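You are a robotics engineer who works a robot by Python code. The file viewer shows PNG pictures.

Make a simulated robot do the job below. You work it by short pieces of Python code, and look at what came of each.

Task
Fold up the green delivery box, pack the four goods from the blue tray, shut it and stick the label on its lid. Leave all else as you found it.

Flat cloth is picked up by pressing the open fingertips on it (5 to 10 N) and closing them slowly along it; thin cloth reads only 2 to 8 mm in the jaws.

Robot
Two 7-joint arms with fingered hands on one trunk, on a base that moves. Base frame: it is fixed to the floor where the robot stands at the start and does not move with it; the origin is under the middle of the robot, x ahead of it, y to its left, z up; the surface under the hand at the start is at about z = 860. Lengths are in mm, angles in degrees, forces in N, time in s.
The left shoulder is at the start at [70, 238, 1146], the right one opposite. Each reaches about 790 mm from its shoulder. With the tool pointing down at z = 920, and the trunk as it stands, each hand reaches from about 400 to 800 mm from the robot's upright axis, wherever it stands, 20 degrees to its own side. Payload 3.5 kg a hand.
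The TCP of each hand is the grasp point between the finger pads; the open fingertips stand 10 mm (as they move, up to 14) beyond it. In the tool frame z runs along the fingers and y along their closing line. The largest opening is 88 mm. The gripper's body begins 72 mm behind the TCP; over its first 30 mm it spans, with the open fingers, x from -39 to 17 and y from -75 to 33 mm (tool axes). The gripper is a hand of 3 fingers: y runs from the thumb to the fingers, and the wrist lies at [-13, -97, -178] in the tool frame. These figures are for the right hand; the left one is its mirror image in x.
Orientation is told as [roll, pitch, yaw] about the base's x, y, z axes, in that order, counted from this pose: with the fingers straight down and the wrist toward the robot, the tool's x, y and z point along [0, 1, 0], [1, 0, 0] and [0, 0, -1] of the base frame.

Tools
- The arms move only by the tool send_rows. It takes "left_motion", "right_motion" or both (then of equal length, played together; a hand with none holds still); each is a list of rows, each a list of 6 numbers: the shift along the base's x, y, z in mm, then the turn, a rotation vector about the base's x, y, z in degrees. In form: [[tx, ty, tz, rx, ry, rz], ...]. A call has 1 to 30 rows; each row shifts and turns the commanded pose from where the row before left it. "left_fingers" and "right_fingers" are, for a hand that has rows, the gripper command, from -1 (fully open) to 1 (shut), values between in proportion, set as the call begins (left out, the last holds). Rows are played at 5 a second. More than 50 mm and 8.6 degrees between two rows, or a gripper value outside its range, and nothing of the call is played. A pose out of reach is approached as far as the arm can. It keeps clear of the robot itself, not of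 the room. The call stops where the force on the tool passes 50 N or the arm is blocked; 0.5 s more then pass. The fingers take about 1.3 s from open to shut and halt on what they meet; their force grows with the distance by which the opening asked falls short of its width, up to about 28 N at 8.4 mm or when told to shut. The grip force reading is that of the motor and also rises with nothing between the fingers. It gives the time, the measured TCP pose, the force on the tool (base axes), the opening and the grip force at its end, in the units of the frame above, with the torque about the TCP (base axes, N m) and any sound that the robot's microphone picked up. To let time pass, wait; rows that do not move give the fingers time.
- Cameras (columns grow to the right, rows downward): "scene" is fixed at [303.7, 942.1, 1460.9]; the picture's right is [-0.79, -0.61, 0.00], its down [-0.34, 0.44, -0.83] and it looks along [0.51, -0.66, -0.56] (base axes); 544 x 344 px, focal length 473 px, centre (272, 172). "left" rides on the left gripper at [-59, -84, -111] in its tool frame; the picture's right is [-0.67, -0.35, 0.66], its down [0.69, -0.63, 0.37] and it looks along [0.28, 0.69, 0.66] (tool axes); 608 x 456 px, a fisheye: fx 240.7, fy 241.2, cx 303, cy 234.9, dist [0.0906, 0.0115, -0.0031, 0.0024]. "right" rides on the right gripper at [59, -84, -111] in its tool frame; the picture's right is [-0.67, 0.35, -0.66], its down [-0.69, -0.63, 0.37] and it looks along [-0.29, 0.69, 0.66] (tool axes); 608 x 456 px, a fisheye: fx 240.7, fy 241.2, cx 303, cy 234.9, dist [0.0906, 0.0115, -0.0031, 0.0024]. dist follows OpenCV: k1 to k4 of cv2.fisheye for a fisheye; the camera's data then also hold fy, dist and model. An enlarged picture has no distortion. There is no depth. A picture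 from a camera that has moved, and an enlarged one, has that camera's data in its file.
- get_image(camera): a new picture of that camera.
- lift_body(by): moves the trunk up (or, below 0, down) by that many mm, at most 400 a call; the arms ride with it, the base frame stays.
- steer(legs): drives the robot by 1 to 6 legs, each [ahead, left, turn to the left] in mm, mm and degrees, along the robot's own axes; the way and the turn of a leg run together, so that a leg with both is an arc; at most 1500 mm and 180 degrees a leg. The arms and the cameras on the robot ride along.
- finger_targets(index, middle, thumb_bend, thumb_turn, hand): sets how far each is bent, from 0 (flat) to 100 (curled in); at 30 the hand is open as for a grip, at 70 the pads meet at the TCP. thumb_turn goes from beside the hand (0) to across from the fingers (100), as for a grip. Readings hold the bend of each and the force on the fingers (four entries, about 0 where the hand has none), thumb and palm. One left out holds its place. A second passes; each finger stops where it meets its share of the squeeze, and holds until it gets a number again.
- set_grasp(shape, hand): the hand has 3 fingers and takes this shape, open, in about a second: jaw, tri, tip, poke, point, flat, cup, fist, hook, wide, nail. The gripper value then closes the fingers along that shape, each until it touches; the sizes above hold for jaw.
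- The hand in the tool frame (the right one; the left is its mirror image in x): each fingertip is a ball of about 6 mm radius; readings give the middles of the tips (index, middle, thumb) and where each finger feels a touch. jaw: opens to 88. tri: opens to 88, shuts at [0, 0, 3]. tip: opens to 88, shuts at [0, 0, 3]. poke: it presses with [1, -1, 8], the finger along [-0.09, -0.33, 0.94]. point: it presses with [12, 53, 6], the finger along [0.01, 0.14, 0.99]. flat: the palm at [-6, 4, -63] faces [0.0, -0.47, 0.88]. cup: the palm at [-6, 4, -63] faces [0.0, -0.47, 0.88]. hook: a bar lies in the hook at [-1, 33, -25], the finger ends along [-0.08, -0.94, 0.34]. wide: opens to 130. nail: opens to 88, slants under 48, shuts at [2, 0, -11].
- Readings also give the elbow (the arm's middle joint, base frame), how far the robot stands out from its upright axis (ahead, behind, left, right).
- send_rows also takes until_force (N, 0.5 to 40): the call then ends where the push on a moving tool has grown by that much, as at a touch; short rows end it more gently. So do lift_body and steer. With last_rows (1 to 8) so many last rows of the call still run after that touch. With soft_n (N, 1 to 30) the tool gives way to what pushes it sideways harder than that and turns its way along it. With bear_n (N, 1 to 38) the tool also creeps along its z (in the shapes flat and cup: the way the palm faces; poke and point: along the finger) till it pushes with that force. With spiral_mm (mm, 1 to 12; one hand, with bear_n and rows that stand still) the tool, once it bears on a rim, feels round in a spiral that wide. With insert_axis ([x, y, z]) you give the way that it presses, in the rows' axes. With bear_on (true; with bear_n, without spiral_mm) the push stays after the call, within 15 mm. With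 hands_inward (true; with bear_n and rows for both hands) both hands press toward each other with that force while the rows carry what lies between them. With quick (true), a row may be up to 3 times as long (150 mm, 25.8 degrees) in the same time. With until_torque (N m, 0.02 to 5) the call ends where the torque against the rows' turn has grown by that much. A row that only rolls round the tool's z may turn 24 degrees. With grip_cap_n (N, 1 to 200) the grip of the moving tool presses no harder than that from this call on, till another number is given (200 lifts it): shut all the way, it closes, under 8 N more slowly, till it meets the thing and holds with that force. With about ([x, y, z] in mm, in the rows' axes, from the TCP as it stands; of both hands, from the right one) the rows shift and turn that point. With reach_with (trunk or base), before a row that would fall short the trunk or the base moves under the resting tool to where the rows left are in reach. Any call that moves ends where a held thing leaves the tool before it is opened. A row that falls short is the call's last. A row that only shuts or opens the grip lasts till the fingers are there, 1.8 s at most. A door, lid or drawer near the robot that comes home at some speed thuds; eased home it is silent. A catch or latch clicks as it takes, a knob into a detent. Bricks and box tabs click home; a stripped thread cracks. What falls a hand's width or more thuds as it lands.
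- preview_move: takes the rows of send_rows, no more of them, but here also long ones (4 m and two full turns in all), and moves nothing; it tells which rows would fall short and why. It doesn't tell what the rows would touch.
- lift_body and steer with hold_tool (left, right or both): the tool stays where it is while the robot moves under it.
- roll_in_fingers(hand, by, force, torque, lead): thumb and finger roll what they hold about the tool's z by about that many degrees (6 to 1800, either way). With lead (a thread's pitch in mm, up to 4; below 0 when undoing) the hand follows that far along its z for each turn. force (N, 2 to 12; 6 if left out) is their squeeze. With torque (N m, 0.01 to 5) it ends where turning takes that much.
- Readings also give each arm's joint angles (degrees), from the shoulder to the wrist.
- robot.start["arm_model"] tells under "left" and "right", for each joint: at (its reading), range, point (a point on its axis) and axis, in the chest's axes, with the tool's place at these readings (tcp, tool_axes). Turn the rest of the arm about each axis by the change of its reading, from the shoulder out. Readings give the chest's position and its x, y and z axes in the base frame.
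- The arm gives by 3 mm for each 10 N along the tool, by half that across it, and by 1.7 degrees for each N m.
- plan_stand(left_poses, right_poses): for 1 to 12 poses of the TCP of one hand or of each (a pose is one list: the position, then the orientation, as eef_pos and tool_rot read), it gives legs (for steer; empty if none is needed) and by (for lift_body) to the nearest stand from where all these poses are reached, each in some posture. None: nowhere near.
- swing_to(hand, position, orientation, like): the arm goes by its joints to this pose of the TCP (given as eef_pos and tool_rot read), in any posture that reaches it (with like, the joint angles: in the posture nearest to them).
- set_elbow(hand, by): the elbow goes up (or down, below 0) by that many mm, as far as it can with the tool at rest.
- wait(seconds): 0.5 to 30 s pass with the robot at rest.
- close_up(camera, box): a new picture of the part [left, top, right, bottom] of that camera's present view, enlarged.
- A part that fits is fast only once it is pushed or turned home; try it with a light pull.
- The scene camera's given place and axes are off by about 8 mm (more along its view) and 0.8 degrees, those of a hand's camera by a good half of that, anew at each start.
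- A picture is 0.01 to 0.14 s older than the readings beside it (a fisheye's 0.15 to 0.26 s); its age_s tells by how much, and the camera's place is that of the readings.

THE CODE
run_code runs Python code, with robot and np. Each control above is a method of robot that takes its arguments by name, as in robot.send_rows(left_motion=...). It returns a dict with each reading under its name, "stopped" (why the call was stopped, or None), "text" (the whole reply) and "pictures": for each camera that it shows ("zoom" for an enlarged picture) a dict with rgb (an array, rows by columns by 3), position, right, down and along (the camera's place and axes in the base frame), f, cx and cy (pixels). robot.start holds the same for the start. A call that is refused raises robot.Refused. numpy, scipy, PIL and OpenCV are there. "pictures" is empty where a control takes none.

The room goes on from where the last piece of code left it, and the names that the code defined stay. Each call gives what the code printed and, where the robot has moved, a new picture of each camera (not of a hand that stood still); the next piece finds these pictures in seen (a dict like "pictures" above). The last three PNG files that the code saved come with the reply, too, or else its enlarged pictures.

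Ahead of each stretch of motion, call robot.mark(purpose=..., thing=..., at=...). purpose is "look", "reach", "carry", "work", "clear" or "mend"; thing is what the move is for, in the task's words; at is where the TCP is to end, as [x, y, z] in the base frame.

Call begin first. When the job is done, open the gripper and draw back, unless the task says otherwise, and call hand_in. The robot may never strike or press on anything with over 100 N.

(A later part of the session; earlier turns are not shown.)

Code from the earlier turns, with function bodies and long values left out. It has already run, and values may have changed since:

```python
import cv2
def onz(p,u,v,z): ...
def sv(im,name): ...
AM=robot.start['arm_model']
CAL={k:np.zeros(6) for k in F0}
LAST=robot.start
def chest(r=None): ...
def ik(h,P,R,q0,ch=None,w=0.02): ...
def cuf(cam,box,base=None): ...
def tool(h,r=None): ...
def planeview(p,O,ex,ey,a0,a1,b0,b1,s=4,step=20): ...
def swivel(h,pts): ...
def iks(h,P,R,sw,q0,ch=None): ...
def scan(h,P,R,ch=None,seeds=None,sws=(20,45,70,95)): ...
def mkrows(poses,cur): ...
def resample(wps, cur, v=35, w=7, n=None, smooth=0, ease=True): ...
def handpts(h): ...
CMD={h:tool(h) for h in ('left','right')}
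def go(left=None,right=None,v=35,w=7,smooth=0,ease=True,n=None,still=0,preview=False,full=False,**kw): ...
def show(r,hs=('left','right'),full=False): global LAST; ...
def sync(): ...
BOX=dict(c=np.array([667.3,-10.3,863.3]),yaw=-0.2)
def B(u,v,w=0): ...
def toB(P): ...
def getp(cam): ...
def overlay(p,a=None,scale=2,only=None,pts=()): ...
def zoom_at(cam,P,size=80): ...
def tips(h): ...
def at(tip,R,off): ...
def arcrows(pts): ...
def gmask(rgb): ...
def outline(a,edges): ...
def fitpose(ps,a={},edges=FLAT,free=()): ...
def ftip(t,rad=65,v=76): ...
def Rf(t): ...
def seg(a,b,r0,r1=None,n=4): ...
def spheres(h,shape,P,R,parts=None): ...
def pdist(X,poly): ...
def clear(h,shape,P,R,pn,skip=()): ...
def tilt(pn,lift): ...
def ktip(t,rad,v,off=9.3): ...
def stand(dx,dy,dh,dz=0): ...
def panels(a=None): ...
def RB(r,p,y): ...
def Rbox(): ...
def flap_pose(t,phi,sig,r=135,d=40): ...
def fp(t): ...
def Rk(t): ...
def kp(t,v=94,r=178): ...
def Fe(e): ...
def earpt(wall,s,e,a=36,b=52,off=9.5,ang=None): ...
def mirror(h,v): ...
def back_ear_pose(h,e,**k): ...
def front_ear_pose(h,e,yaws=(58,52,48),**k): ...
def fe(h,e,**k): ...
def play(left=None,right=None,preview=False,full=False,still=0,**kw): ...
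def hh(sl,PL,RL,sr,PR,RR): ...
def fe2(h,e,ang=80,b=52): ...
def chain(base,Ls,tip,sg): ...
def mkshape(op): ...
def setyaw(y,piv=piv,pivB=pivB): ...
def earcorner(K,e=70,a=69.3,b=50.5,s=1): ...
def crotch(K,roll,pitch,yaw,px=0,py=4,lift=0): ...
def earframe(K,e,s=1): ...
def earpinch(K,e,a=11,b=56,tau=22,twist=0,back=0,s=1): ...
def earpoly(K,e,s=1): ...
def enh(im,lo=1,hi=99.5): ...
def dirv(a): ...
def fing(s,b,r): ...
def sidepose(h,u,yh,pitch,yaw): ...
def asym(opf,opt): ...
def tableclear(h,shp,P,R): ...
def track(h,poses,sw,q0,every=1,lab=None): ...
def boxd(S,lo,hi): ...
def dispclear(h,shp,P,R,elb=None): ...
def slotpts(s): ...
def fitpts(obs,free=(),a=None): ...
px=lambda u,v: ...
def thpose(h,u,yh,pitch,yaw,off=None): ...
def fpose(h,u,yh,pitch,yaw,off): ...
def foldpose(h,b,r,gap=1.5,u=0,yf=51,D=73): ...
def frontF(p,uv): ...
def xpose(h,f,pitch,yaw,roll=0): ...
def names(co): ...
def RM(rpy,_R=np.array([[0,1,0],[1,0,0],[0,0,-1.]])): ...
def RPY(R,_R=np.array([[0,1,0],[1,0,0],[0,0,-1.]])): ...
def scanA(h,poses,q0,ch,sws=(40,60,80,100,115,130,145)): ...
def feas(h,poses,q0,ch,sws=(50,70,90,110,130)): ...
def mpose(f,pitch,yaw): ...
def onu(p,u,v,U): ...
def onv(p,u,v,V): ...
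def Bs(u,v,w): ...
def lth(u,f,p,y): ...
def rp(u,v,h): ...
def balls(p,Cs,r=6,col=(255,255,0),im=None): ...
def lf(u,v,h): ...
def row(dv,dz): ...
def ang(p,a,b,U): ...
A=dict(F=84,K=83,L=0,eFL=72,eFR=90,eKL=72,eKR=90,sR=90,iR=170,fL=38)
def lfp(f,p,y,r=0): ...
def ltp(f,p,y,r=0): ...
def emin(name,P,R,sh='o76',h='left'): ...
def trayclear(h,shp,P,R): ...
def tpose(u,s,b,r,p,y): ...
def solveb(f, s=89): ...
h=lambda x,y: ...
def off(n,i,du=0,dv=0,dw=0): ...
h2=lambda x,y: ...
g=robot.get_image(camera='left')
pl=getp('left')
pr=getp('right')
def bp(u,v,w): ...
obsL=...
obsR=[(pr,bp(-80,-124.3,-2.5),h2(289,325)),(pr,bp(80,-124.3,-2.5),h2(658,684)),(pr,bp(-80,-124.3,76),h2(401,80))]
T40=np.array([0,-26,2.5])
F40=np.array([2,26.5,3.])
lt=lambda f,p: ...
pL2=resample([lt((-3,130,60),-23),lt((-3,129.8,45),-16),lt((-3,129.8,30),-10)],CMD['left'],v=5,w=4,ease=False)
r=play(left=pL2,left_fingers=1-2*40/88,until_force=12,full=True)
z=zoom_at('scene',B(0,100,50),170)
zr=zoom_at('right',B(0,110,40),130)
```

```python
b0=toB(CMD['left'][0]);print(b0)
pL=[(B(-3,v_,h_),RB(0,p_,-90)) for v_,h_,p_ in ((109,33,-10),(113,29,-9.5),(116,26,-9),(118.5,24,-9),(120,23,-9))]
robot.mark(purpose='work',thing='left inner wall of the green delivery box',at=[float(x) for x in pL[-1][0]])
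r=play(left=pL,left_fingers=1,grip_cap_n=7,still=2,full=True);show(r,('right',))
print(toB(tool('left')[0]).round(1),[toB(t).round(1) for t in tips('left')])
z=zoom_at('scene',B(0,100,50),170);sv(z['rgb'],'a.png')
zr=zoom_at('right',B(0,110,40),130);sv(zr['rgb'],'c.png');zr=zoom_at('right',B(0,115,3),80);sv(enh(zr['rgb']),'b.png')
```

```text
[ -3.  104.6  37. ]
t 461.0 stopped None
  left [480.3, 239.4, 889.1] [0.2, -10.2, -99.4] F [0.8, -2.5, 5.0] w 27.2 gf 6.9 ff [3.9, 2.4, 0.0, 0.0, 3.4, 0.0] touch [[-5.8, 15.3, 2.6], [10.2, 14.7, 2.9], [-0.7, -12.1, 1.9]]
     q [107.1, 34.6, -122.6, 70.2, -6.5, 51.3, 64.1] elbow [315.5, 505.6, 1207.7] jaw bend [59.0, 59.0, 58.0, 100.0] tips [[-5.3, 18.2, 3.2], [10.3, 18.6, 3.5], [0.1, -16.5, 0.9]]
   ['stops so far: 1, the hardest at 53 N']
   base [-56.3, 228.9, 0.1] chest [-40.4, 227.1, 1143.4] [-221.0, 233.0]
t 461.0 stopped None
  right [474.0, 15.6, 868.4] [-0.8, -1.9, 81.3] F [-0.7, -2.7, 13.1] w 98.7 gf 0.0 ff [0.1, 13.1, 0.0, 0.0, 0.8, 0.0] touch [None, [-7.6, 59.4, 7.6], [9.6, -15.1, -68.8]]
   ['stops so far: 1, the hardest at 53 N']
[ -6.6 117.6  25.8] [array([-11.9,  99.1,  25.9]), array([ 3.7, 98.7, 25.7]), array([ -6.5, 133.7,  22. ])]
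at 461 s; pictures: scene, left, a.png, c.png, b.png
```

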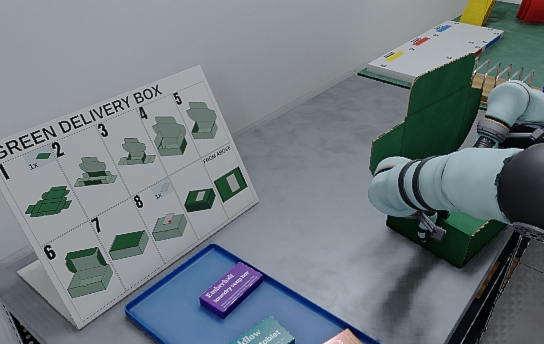

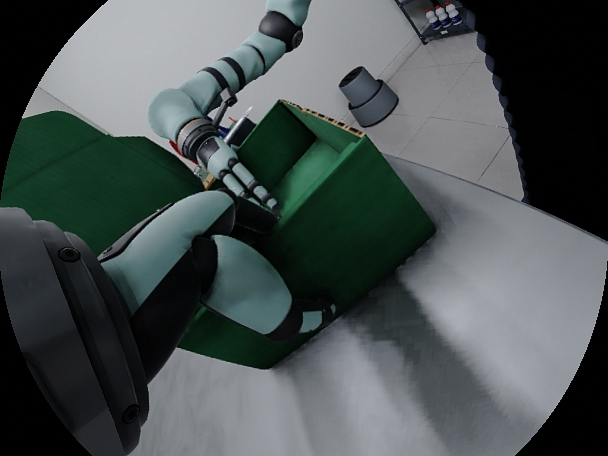

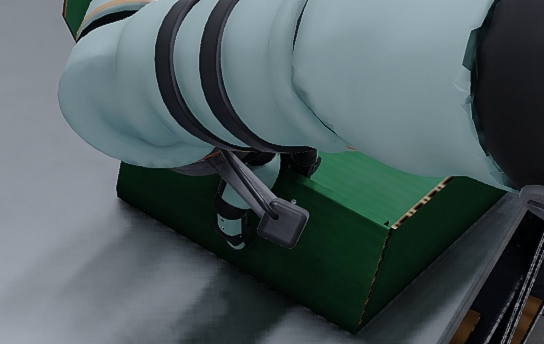

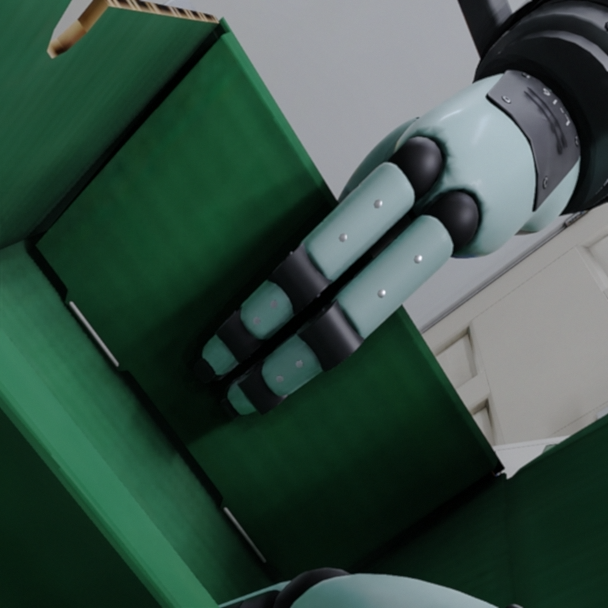

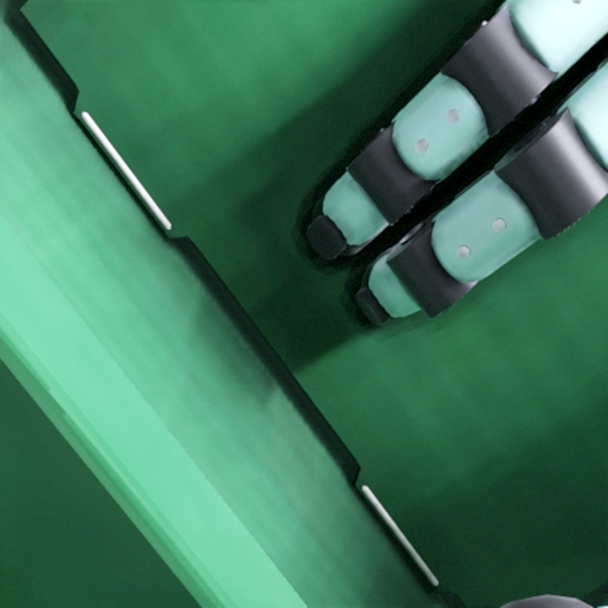

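```python
BOX['c'][:2]=(BOX['c']+Rbox()@np.array([0,3.0,0]))[:2]
print(toB(CMD['left'][0]).round(1))
pL=[(B(-2,v_,h_),RB(0,-9,-90)) for v_,h_ in ((117,19),(117.5,15),(118,12.5))]
robot.mark(purpose='work',thing='left inner wall of the green delivery box',at=[float(x) for x in pL[-1][0]])
r=play(left=pL)
print(toB(tool('left')[0]).round(1),[toB(t).round(1) for t in tips('left')])
if not r['stopped']:
    pL=[(B(-2,v_,h_),RB(0,-9,-90)) for v_,h_ in ((119,13.5),(119.5,14.5))]
    r=play(left=pL,left_fingers=1,grip_cap_n=200,still=4,full=True);show(r,('right',))
    print(toB(tool('left')[0]).round(1),[toB(t).round(1) for t in tips('left')])
zr=zoom_at('right',B(0,110,40),130);sv(zr['rgb'],'c.png');zr=zoom_at('right',B(0,115,3),80);sv(enh(zr['rgb']),'b.png')
```

```text
[ -3. 117.  23.]
t 462.1 stopped None
  left [480.9, 239.7, 881.2] [0.3, -10.6, -99.3] F [-0.4, -5.9, 10.4] w 28.8 gf 7.2 ff [6.8, 5.3, 0.0, 0.1, 3.4, 0.0] touch [[-5.1, 17.2, 3.5], [10.2, 17.6, 3.7], [0.1, -12.6, 2.8]]
   ['stops so far: 1, the hardest at 53 N']
[ -6.1 115.   17.9] [array([-10.3,  93.9,  19.4]), array([ 4.2, 93.8, 19.1]), array([ -6.3, 130. ,  12.8])]
t 463.6 stopped None
  left [482.2, 241.9, 880.4] [0.3, -10.6, -99.2] F [-0.4, -6.7, 7.7] w 23.7 gf 27.9 ff [18.0, 11.1, 0.0, 0.0, 21.3, 0.1] touch [[-5.9, 16.7, 3.3], [9.2, 15.6, 3.0], [0.3, -11.1, 2.8]]
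     q [105.7, 34.3, -122.3, 69.1, -6.7, 51.6, 63.2] elbow [311.3, 502.0, 1195.6] jaw bend [59.0, 58.0, 60.0, 100.0] tips [[-6.2, 18.8, 2.8], [9.4, 19.0, 3.5], [0.0, -14.4, 0.8]]
   ['stops so far: 1, the hardest at 53 N']
   base [-56.3, 229.0, 0.1] chest [-41.2, 227.6, 1143.4] [-221.0, 233.0]
t 463.6 stopped None
  right [473.8, 17.6, 866.1] [-0.7, -1.9, 81.3] F [0.6, 1.2, 11.9] w 99.6 gf 0.0 ff [0.0, 11.6, 0.1, 0.0, 1.2, 0.1] touch [None, [-7.3, 59.1, 5.8], [9.1, -15.3, -69.2]]
   ['stops so far: 1, the hardest at 53 N']
[ -5.1 117.4  17.1] [array([-11.3,  98.4,  17.8]), array([ 4.3, 98.1, 17.2]), array([ -5.2, 131.4,  13.7])]
at 464 s; pictures: scene, left, c.png, b.png
```

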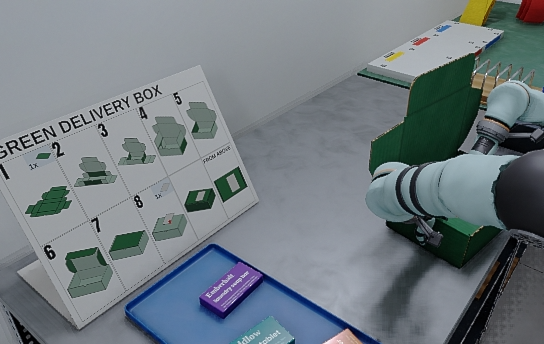

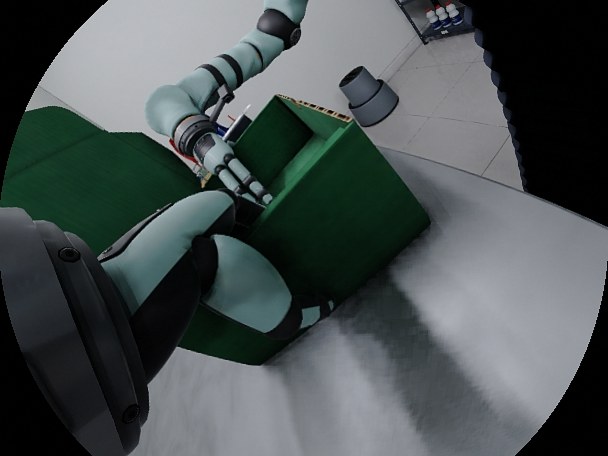

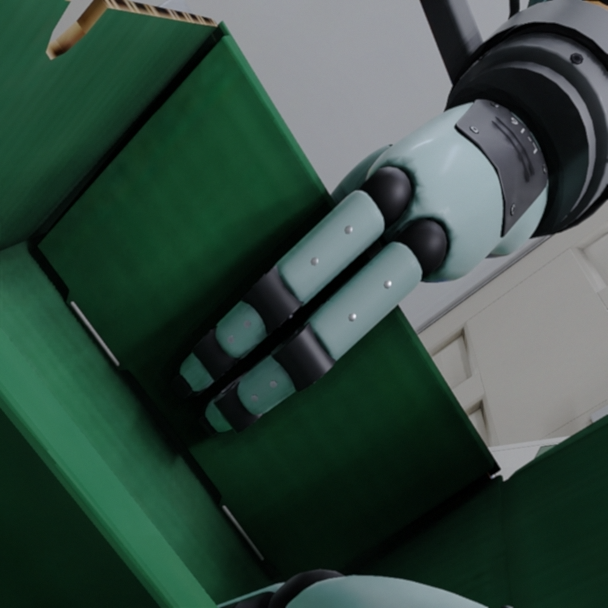

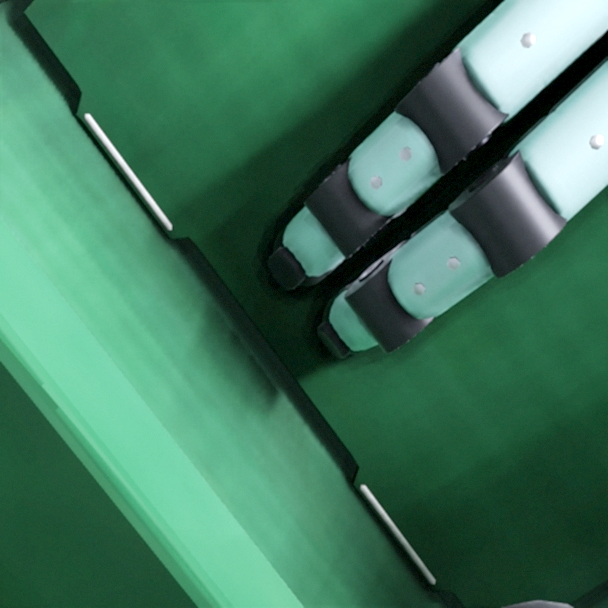

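```python
pL=[(B(-2,v_,h_),RB(0,p_,-90)) for v_,h_,p_ in ((120,16,-11.5),(120.5,17.5,-14),(121,18.5,-16.5))]
robot.mark(purpose='work',thing='left inner wall of the green delivery box',at=[float(x) for x in pL[-1][0]])
r=play(left=pL,still=2,full=True);show(r,('right',))
print(toB(tool('left')[0]).round(1),[toB(t).round(1) for t in tips('left')])
zr=zoom_at('right',B(0,110,40),130);sv(zr['rgb'],'c.png');zr=zoom_at('right',B(0,115,3),80);sv(enh(zr['rgb']),'b.png')
```

```text
t 465.0 stopped None
  left [482.9, 246.0, 880.8] [0.3, -16.7, -99.0] F [-1.0, 2.0, 0.8] w 11.1 gf 27.9 ff [16.4, 3.3, 0.1, 0.0, 22.5, 0.0] touch [[-3.6, 4.2, 0.1], [7.6, 3.2, 0.4], [0.1, -6.2, 2.4]]
     q [101.6, 36.1, -119.5, 67.8, -3.6, 54.5, 56.6] elbow [314.4, 518.2, 1187.4] jaw bend [71.0, 70.0, 64.0, 100.0] tips [[-3.4, 6.6, 1.1], [7.9, 8.1, 1.4], [-0.5, -8.6, 1.1]]
   ['stops so far: 1, the hardest at 53 N']
   base [-56.3, 229.0, 0.1] chest [-40.6, 228.5, 1143.9] [-221.0, 233.0]
t 465.0 stopped None
  right [474.7, 18.5, 867.8] [-0.6, -2.0, 81.4] F [0.5, 0.9, 12.1] w 99.9 gf 0.1 ff [0.0, 12.0, 0.0, 0.0, 2.5, 0.0] touch [None, [-6.8, 57.4, 6.6], [7.9, -15.5, -71.1]]
   ['stops so far: 1, the hardest at 53 N']
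[ -5.1 121.5  17.5] [array([ -8.5, 114.9,  18.3]), array([  2.8, 113.4,  18.5]), array([ -5.7, 129.5,  14. ])]
at 465 s; pictures: scene, left, c.png, b.png
```

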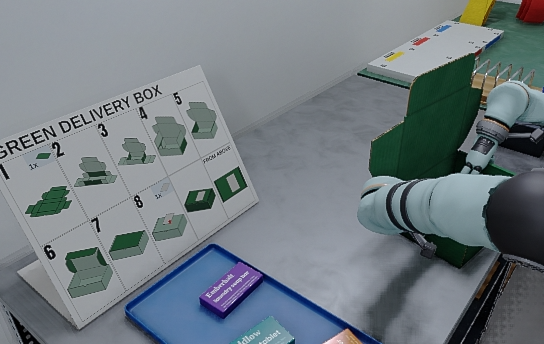

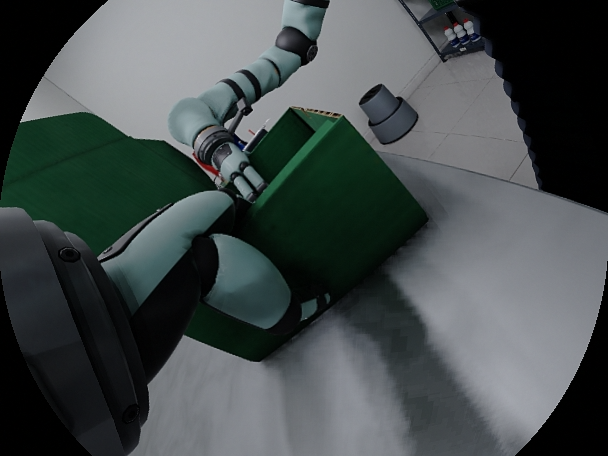

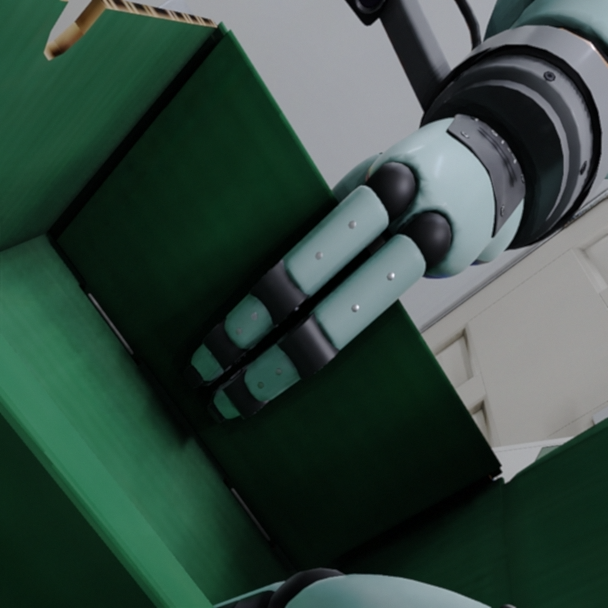

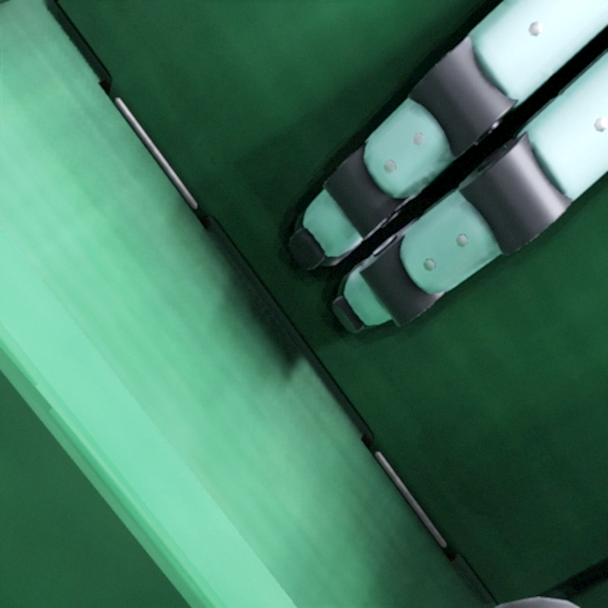

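```python
pL=resample([(B(-2,121.5,12),RB(0,-10,-90)),(B(-2,121.5,-6),RB(0,-10,-90))],CMD['left'],v=3.5,w=2.5,ease=False)
robot.mark(purpose='work',thing='top of the left wall of the green delivery box',at=[float(x) for x in B(-2,121.5,10)])
r=play(left=pL,until_force=32,full=True);show(r,('right',))
print(toB(tool('left')[0]).round(1),[toB(t).round(1) for t in tips('left')])
zr=zoom_at('right',B(0,110,40),130);sv(zr['rgb'],'c.png');zr=zoom_at('right',B(0,115,3),80);sv(enh(zr['rgb']),'b.png')
```

```text
t 467.2 stopped stopped in row 8 (left hand): the force on the tool changed by as much as was asked; the commanded pose now lies on the row's line, as far along as the tool got
  left [484.2, 247.8, 875.5] [0.1, -11.1, -98.9] F [0.9, 3.2, 3.7] w 13.1 gf 27.8 ff [15.6, 6.5, 0.0, 0.1, 23.5, 2.6] touch [[-1.1, 6.8, 0.8], [8.3, 7.3, 1.0], [2.1, -3.0, 0.1]]
     q [104.4, 34.0, -122.8, 67.8, -5.5, 52.4, 61.2] elbow [315.6, 504.3, 1195.4] jaw bend [69.0, 68.0, 64.0, 100.0] tips [[-0.8, 8.5, 0.9], [9.4, 10.2, 1.6], [0.6, -6.8, -0.9]]
   ['heard: click, click', 'stops so far: 1, the hardest at 53 N']
   base [-56.3, 228.9, 0.1] chest [-40.3, 228.0, 1143.5] [-223.0, 232.0]
t 467.2 stopped stopped in row 8 (left hand): the force on the tool changed by as much as was asked; the commanded pose now lies on the row's line, as far along as the tool got
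  right [477.1, 18.0, 868.6] [-0.8, -3.1, 81.1] F [1.0, -1.2, 5.6] w 98.1 gf 0.1 ff [0.0, 6.0, 0.0, 0.0, 3.0, 0.0] touch [None, [-6.2, 53.2, 8.5], [7.3, -16.5, -68.5]]
   ['heard: click, click', 'stops so far: 1, the hardest at 53 N']
[ -4.1 123.5  12.2] [array([ -4.9, 115. ,  13. ]), array([  5.4, 113.3,  12.6]), array([ -3.6, 130.4,  11.8])]
at 467 s; pictures: scene, left, c.png, b.png
```

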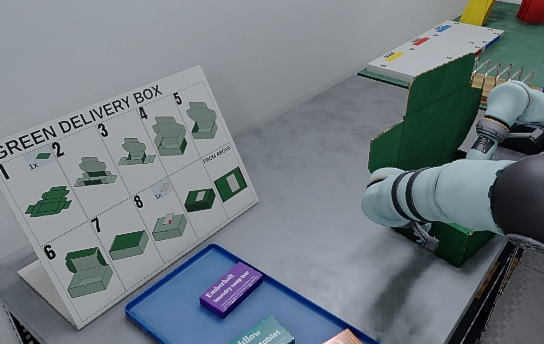

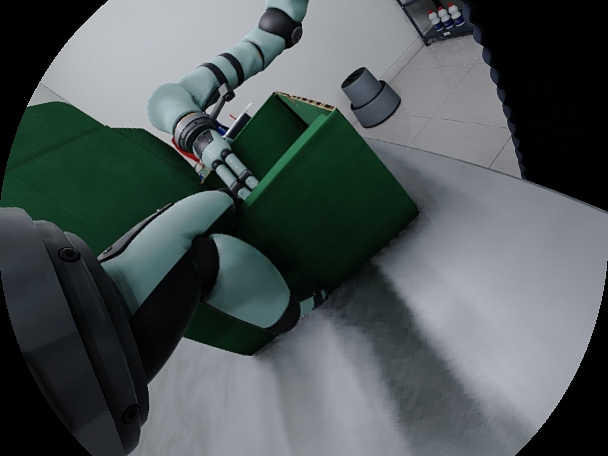

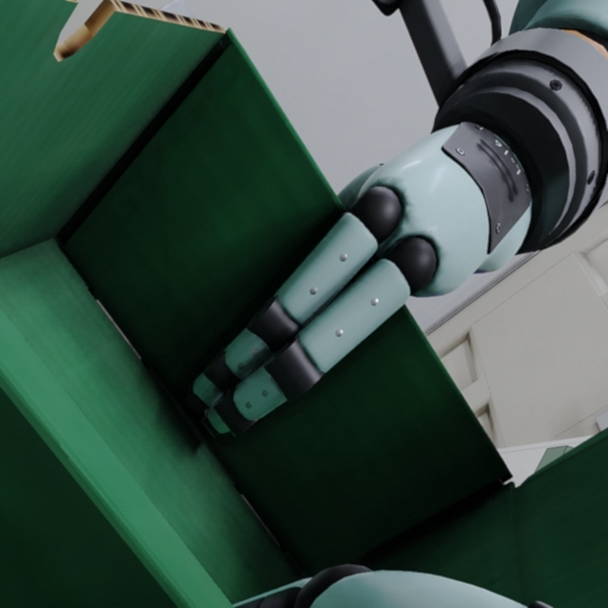

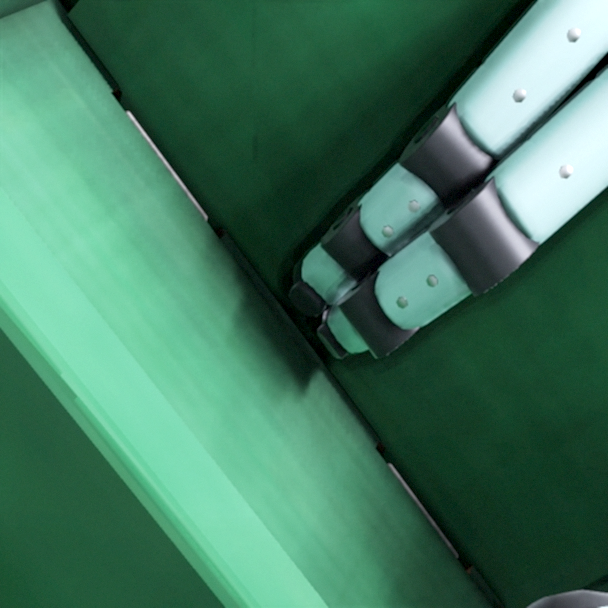

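```python
A.update(sL=90,iL=180,F=88,K=87)
ps=getp('scene')
z1=cuf('scene',[110,235,300,344]);z2=cuf('scene',[220,265,400,344])
sv(cv2.resize(z1['rgb'],None,fx=2,fy=2,interpolation=cv2.INTER_CUBIC),'a.png');sv(cv2.resize(z2['rgb'],None,fx=2,fy=2,interpolation=cv2.INTER_CUBIC),'b.png')
z3=cuf('scene',[0,60,270,330]);sv(cv2.resize(z3['rgb'],None,fx=2,fy=2,interpolation=cv2.INTER_CUBIC),'c.png')
print(z1['rgb'].shape,z2['rgb'].shape,z3['rgb'].shape,CAL)
```

```text
(344, 544, 3) (344, 544, 3) (344, 544, 3) {'scene': array([-2.8,  0.3, -4. ,  0.3, -0.3, -0.7]), 'left': array([-4. , -2.4,  4.2,  0.1,  0.5,  0.1]), 'right': array([ 6. ,  6.3, -4. ,  0.1, -0.3, -0.4])}
at 467 s; pictures: a.png, b.png, c.png
```

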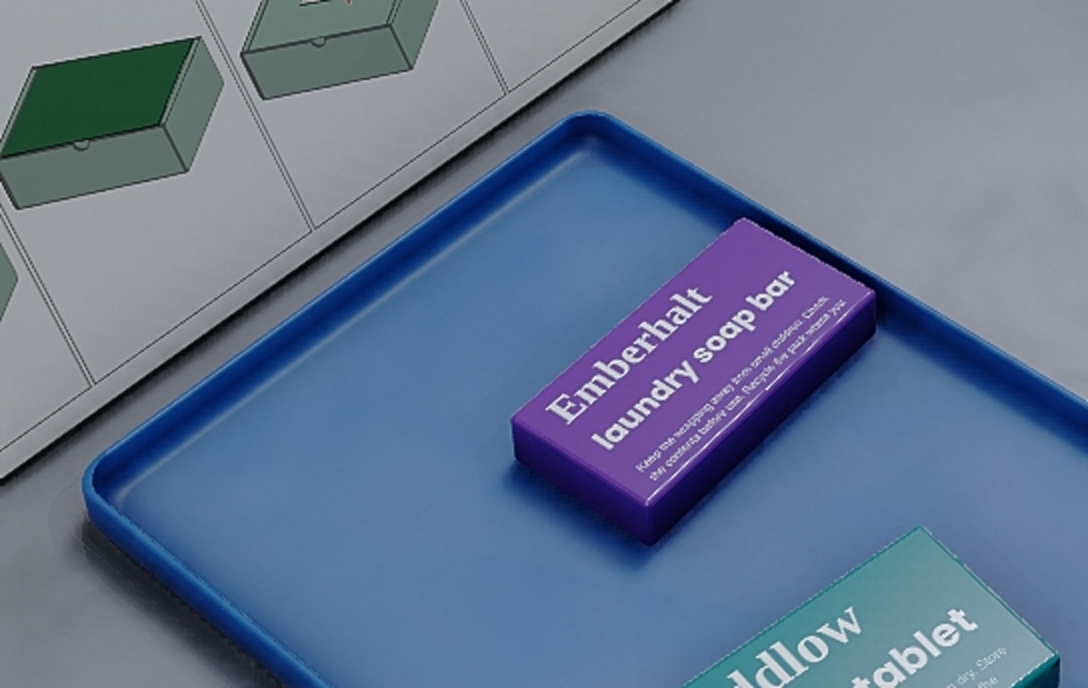

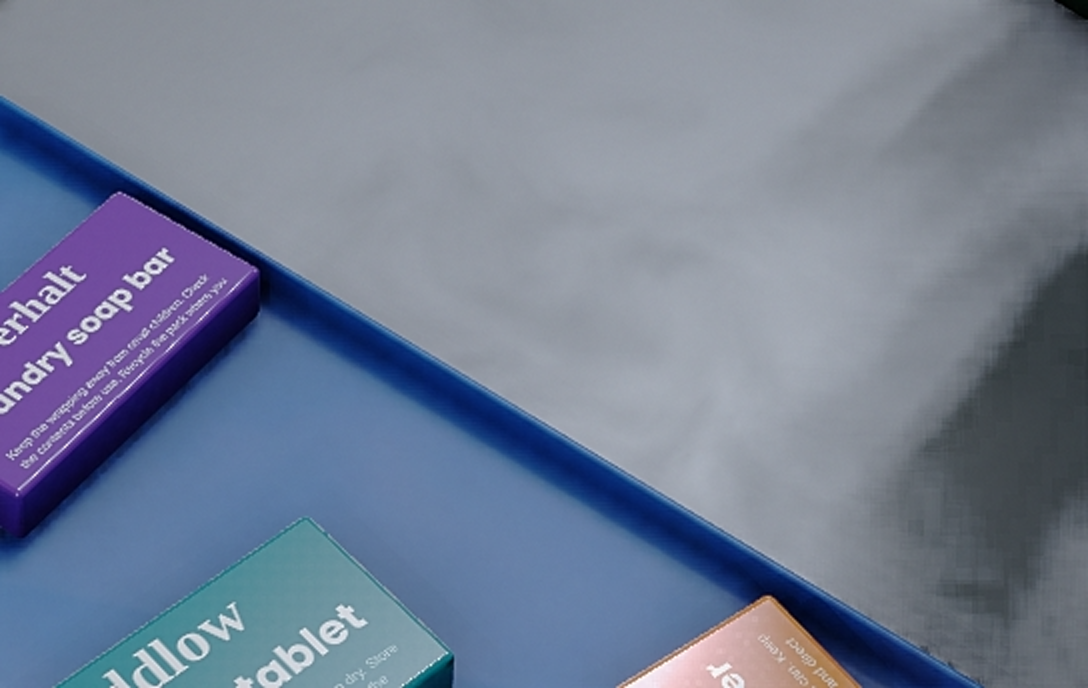

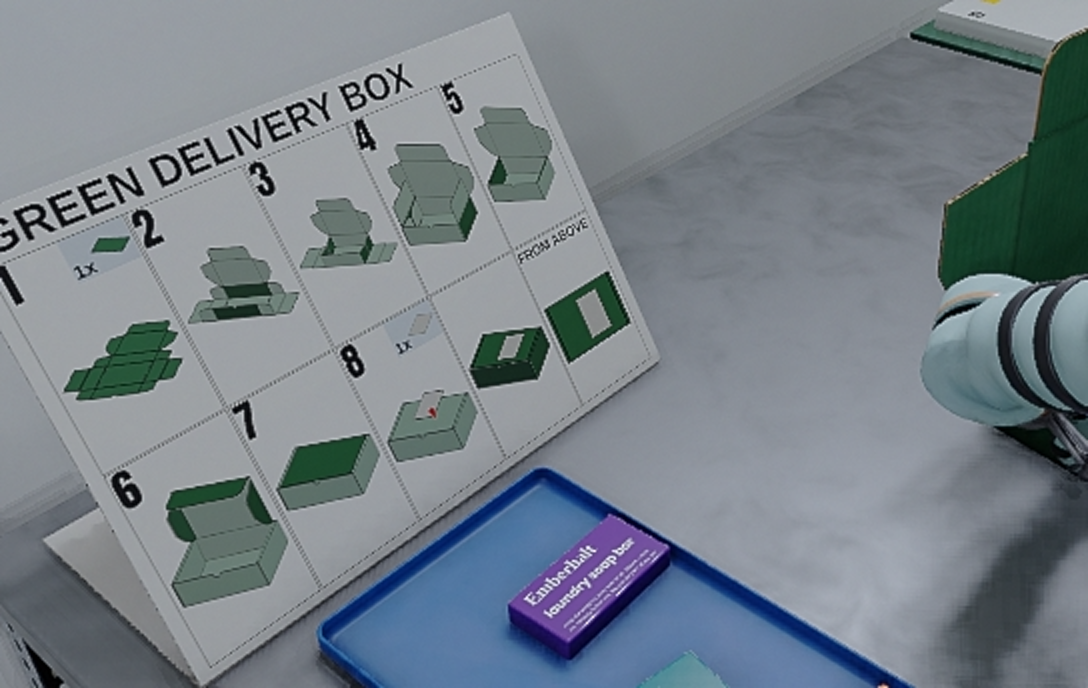

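```python
ZT=863.
bot=[onz(z1,*h2(*p),ZT) for p in ((513,457),(651,546),(875,332))]
print(np.round(bot,1).tolist())
for zt in (880,884,888,892):
    top=[onz(z1,*h2(*p),zt) for p in ((512,418),(647,505),(875,292),(742,218))]
    print(zt,np.round(top,1)[:,:2].tolist(),[round(np.linalg.norm(top[i]-top[i-1]),1) for i in range(4)])
for zt in (885,895):
    print('teal',zt,[onz(z2,*h2(*p),zt).round(1).tolist() for p in ((306,517),(453,653),(58,687))],'orange',[onz(z2,*h2(*p),zt).round(1).tolist() for p in ((770,596),(620,687),(862,687))])
print([onz(z1,*h2(*p),875).round().tolist() for p in ((590,110),(85,480),(1087,415),(325,687))])
# stored pictures
pics={k:v for k,v in globals().items() if isinstance(v,dict) and 'rgb' in v and 'position' in v}
for k,v in pics.items(): print(k,v['rgb'].shape,np.round(v['position']),np.round(v['along'],2),round(v['f']))
print({k:(np.round(v['position']),np.round(v['along'],2)) for k,v in robot.start['pictures'].items()})
```

```text
[[713.7, 605.3, 863.0], [661.9, 603.9, 863.0], [663.4, 504.7, 863.0]]
880 [[712.2, 605.3], [661.9, 604.2], [663.2, 504.9], [714.1, 506.2]] [np.float64(99.1), np.float64(50.3), np.float64(99.3), np.float64(50.9)]
884 [[709.4, 607.6], [659.5, 606.6], [660.7, 507.9], [711.3, 509.2]] [np.float64(98.4), np.float64(49.9), np.float64(98.6), np.float64(50.6)]
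888 [[706.6, 610.0], [657.0, 608.9], [658.3, 511.0], [708.5, 512.2]] [np.float64(97.7), np.float64(49.6), np.float64(97.9), np.float64(50.2)]
892 [[703.8, 612.3], [654.6, 611.3], [655.8, 514.0], [705.6, 515.3]] [np.float64(97.1), np.float64(49.3), np.float64(97.3), np.float64(49.9)]
teal 885 [[597.5, 567.3, 885.0], [544.8, 577.2, 885.0], [612.5, 643.1, 885.0]] orange [[493.6, 515.5, 885.0], [508.1, 560.4, 885.0], [463.1, 524.7, 885.0]]
teal 895 [[592.4, 573.8, 895.0], [540.6, 583.6, 895.0], [607.2, 648.4, 895.0]] orange [[490.3, 523.0, 895.0], [504.6, 567.1, 895.0], [460.3, 532.0, 895.0]]
[[788.0, 496.0, 875.0], [791.0, 691.0, 875.0], [590.0, 501.0, 875.0], [689.0, 695.0, 875.0]]
pa (608, 608, 3) [ 408. -145. 1157.] [ 0.7 -0.3 -0.7] 322
pb (608, 608, 3) [ 441.  121. 1120.] [ 0.7  0.3 -0.7] 372
pc (344, 544, 3) [ 305.  940. 1462.] [ 0.5 -0.7 -0.6] 4278
pd (608, 608, 3) [ 408. -145. 1157.] [ 0.7 -0.3 -0.7] 526
pe (344, 544, 3) [ 305.  940. 1462.] [ 0.5 -0.7 -0.6] 3251
z (344, 544, 3) [ 304.  947. 1463.] [ 0.5 -0.7 -0.6] 1512
pl (456, 608, 3) [ 441.  361. 1007.] [ 0.1 -0.9 -0.3] 241
ps (344, 544, 3) [ 304.  947. 1463.] [ 0.5 -0.7 -0.6] 473
pr (456, 608, 3) [408. -67. 979.] [ 0.4  0.7 -0.6] 241
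pz (344, 544, 3) [ 304.  947. 1463.] [ 0.5 -0.7 -0.6] 2856
z1 (344, 544, 3) [ 304.  947. 1463.] [ 0.5 -0.7 -0.6] 1353
z2 (344, 544, 3) [ 304.  947. 1463.] [ 0.5 -0.7 -0.6] 1428
z3 (344, 544, 3) [ 304.  947. 1463.] [ 0.5 -0.7 -0.6] 602
zs (344, 544, 3) [ 304.  947. 1463.] [ 0.5 -0.7 -0.6] 1978
z4 (344, 544, 3) [ 304.  947. 1463.] [ 0.5 -0.7 -0.6] 2571
z5 (608, 608, 3) [406. -74. 963.] [ 0.4  0.8 -0.5] 1532
z6 (344, 544, 3) [ 304.  947. 1463.] [ 0.5 -0.7 -0.6] 5704
za (608, 608, 3) [ 351.   98. 1006.] [ 0.2 -0.7 -0.7] 1884
zb (608, 608, 3) [406. -74. 963.] [ 0.4  0.8 -0.5] 1643
zc (608, 608, 3) [458. 372. 981.] [ 0.2 -0.8 -0.5] 1095
ps_old (344, 544, 3) [ 304.  947. 1463.] [ 0.5 -0.7 -0.6] 473
zr (608, 608, 3) [409. -66. 978.] [ 0.4  0.7 -0.6] 1564
zl (608, 608, 3) [ 445.  371. 1013.] [ 0.1 -1.  -0.2] 485
{'scene': (array([ 304.,  942., 1461.]), array([ 0.5, -0.7, -0.6])), 'right': (array([ 413., -144., 1156.]), array([ 0.7, -0.3, -0.7])), 'left': (array([ 435.,  119., 1122.]), array([ 0.7,  0.3, -0.7]))}
at 467 s; pictures: none, as the robot has not moved
```

```python
print(AM['left']['range']);sync()
qL=np.array(LAST['left_joint angles']);qR=np.array(LAST['right_joint angles']);print(qL,qR)
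def best(h,P,R,ch,q0s,sws=(30,50,70,90,110,130)):
    rg=np.array(AM[h]['range']);out={}
    for q0 in q0s:
        for sw in sws:
            q,err,pts=iks(h,P,R,sw,q0,ch)
            if err<1:
                m=np.minimum(q-rg[:,0],rg[:,1]-q).min();k='A' if q[5]>0 else 'B'
                if k not in out or m>out[k][0]: out[k]=(round(m),sw,q.round().astype(int).tolist(),pts[3].round().astype(int).tolist())
    return out
QLB=np.array([60,12,-40,93,57,-117,89]);QLA=np.array([60,12,-40,93,-120,100,-90])
for dx,dy in ((60,0),(90,0),(90,40)):
    ch=stand(dx,dy,0);print('base',dx,dy,ch[0].round())
    for nm,P,y in (('purple',(688,555,874),0),('teal',(580,615,875),-11),('orange',(490,560,875),-17),('yellow',(450,640,875),0),('boxR',(520,73,877),0),('boxL',(520,179,900),0),('boxR hi',(510,73,990),0)):
        print('  ',nm,best('left',np.array(P,float),RM([0,0,y]),ch,[qL,QLB,QLA],sws=(40,70,100)))
```

```text
[[-66.0, 170.0], [-23.0, 147.0], [-147.0, 147.0], [2.0, 144.0], [-164.0, 164.0], [-164.0, 164.0], [-172.0, 172.0]]
[ 104.4   34.  -122.8   67.8   -5.5   52.4   61.2] [  46.2   47.3  -25.1   84.6 -118.6   92.6   97.4]
base 60 0 [  20.  228. 1144.]
   purple {'B': (60, 100, [75, 56, -71, 62, 84, -52, 44], [319, 641, 1109]), 'A': (10, 100, [78, 56, -78, 62, -119, 49, -162], [322, 640, 1121])}
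   teal {'A': (0, 100, [61, 79, -65, 89, -115, 45, -172], [224, 729, 1131]), 'B': (57, 40, [34, 43, 2, 87, 73, -91, 23], [216, 658, 958])}
   orange {'B': (31, 70, [22, 65, -13, 113, 78, -75, 39], [148, 732, 1017]), 'A': (13, 100, [44, 87, -51, 114, -130, 48, -159], [171, 753, 1133])}
   yellow {'B': (28, 70, [5, 66, 3, 116, 74, -78, 48], [83, 744, 1015]), 'A': (23, 100, [11, 91, -19, 117, -137, 52, -149], [102, 769, 1132])}
   boxR {'B': (27, 100, [98, 4, -88, 67, 79, -88, 119], [359, 356, 1128]), 'A': (12, 100, [98, 4, -88, 67, -152, 88, -112], [359, 356, 1128])}
   boxL {'B': (48, 100, [96, 25, -87, 93, 78, -92, 124], [380, 467, 1148]), 'A': (8, 100, [96, 25, -87, 93, -156, 92, -111], [380, 467, 1148])}
   boxR hi {'B': (32, 100, [108, 9, -79, 74, 92, -100, 121], [363, 368, 1191]), 'A': (14, 100, [108, 9, -79, 74, -150, 100, -121], [363, 368, 1191])}
base 90 0 [  50.  228. 1144.]
   purple {'B': (71, 40, [56, 52, -37, 73, 70, -71, 46], [317, 653, 1040]), 'A': (18, 100, [75, 62, -76, 73, -126, 51, -154], [331, 666, 1125])}
   teal {'B': (49, 40, [28, 44, 5, 95, 74, -94, 26], [221, 664, 947]), 'A': (4, 100, [53, 83, -57, 96, -119, 46, -168], [228, 742, 1130])}
   orange {'B': (25, 70, [15, 66, -8, 119, 78, -76, 40], [152, 738, 1014]), 'A': (16, 100, [34, 89, -42, 120, -133, 49, -156], [176, 760, 1134])}
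   yellow {'B': (22, 100, [-5, 90, -5, 122, 68, -52, 59], [104, 771, 1133]), 'A': (22, 100, [-5, 90, -5, 122, -139, 52, -149], [104, 771, 1133])}
   boxR {'B': (28, 100, [99, 5, -88, 75, 80, -92, 127], [391, 361, 1131]), 'A': (9, 100, [99, 5, -88, 75, -155, 92, -109], [391, 361, 1131])}
   boxL {'B': (43, 70, [75, 20, -64, 99, 73, -119, 124], [389, 475, 1043]), 'A': (5, 100, [96, 26, -88, 100, -159, 96, -108], [410, 469, 1150])}
   boxR hi {'B': (33, 100, [108, 10, -79, 81, 94, -104, 128], [394, 371, 1194]), 'A': (12, 100, [108, 10, -79, 81, -152, 104, -118], [394, 371, 1194])}
base 90 40 [  50.  268. 1144.]
   purple {'B': (69, 40, [64, 54, -54, 75, 72, -66, 56], [332, 691, 1072]), 'A': (25, 100, [78, 59, -78, 76, -131, 53, -147], [343, 692, 1126])}
   teal {'B': (45, 40, [29, 42, 1, 99, 72, -96, 33], [227, 694, 941]), 'A': (14, 100, [58, 81, -63, 101, -127, 48, -158], [243, 775, 1132])}
   orange {'B': (22, 40, [17, 39, 2, 122, 75, -105, 41], [169, 695, 913]), 'A': (20, 100, [46, 87, -54, 124, -142, 53, -147], [203, 792, 1135])}
   yellow {'B': (17, 70, [1, 65, 3, 127, 70, -83, 58], [101, 783, 1010]), 'A': (17, 100, [7, 91, -18, 127, -147, 58, -140], [126, 809, 1133])}
   boxR {'B': (19, 100, [100, -4, -88, 62, 81, -90, 122], [372, 359, 1126]), 'A': (12, 100, [100, -4, -88, 62, -152, 90, -111], [372, 359, 1126])}
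   boxL {'B': (41, 100, [98, 18, -87, 92, 81, -96, 130], [408, 470, 1148]), 'A': (6, 100, [98, 19, -87, 92, -158, 96, -108], [408, 470, 1148])}
   boxR hi {'B': (25, 100, [110, 2, -79, 69, 93, -103, 124], [378, 370, 1189]), 'A': (13, 100, [110, 2, -79, 69, -151, 103, -120], [378, 370, 1189])}
at 467 s; pictures: none, as the robot has not moved
```

```python
pl=getp('left');pr=getp('right')
BOX['c'][:2]=[469.5,126.5];BOX['yaw']=-9.2
sv(overlay(pl,A,2,only=['sL','F','sR','K']),'a.png');sv(overlay(pr,A,2,only=['sL','F','sR','K']),'b.png')
def axes(z,y):
    z=np.array(z,float);z/=np.linalg.norm(z);y=np.array(y,float);y-=z*(y@z);y/=np.linalg.norm(y);return np.c_[np.cross(y,z),y,z]
ch=stand(80,0,0)
QRB=np.array([60,12,-40,93,57,-117,89]);
for nm,P,R in (('wait',(585,-60,1150),axes((0,.87,-.5),(1,0,0))),('tuck0',(605,36,1135),axes((0,.87,-.5),(1,0,0))),('tuck1',(560,36,1080),axes((.47,.87,.17),(-.34,0,.94))),('flap0',(635,-30,1030),axes((-.44,.9,0),(1,0,0))),('flap1',(582,18,1030),axes((-.44,.9,0),(1,0,0))),('low',(520,18,990),axes((-.3,.9,-.3),(.7,0,.7)))):
    print(nm,best('right',np.array(P,float),R,ch,[qR,QRB,QLA,np.array([40,50,-30,80,60,-60,0]),np.array([40,50,-30,80,-30,60,0])],sws=(40,70,100)))
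```

```text
wait {'A': (11, 70, [49, 78, -17, 90, -78, 63, -161], [226, -279, 1125]), 'B': (43, 40, [47, 57, 7, 90, 121, -89, 68], [265, -237, 1047])}
tuck0 {'B': (48, 40, [52, 49, -2, 96, 106, -82, 76], [299, -198, 1030]), 'A': (30, 70, [59, 70, -28, 96, -92, 54, -142], [270, -252, 1114])}
tuck1 {'A': (62, 70, [40, 53, -34, 82, 1, 79, 12], [251, -219, 994]), 'B': (0, 100, [34, 14, 18, 82, 164, -87, -77], [246, -73, 891])}
flap0 {'A': (9, 100, [76, 42, -75, 11, -34, 118, 126], [368, -123, 1082]), 'B': (0, 100, [69, 38, -8, 17, 164, -119, 35], [361, -130, 1069])}
flap1 {'A': (33, 100, [67, 64, -71, 65, -14, 78, 139], [302, -224, 1103]), 'B': (9, 40, [45, 40, -6, 64, 155, -94, 40], [288, -171, 980])}
low {'A': (66, 100, [55, 69, -65, 78, -9, 79, 85], [263, -251, 1082]), 'B': (2, 40, [33, 39, -2, 77, 162, -93, -7], [235, -180, 939])}
at 467 s; pictures: a.png, b.png
```

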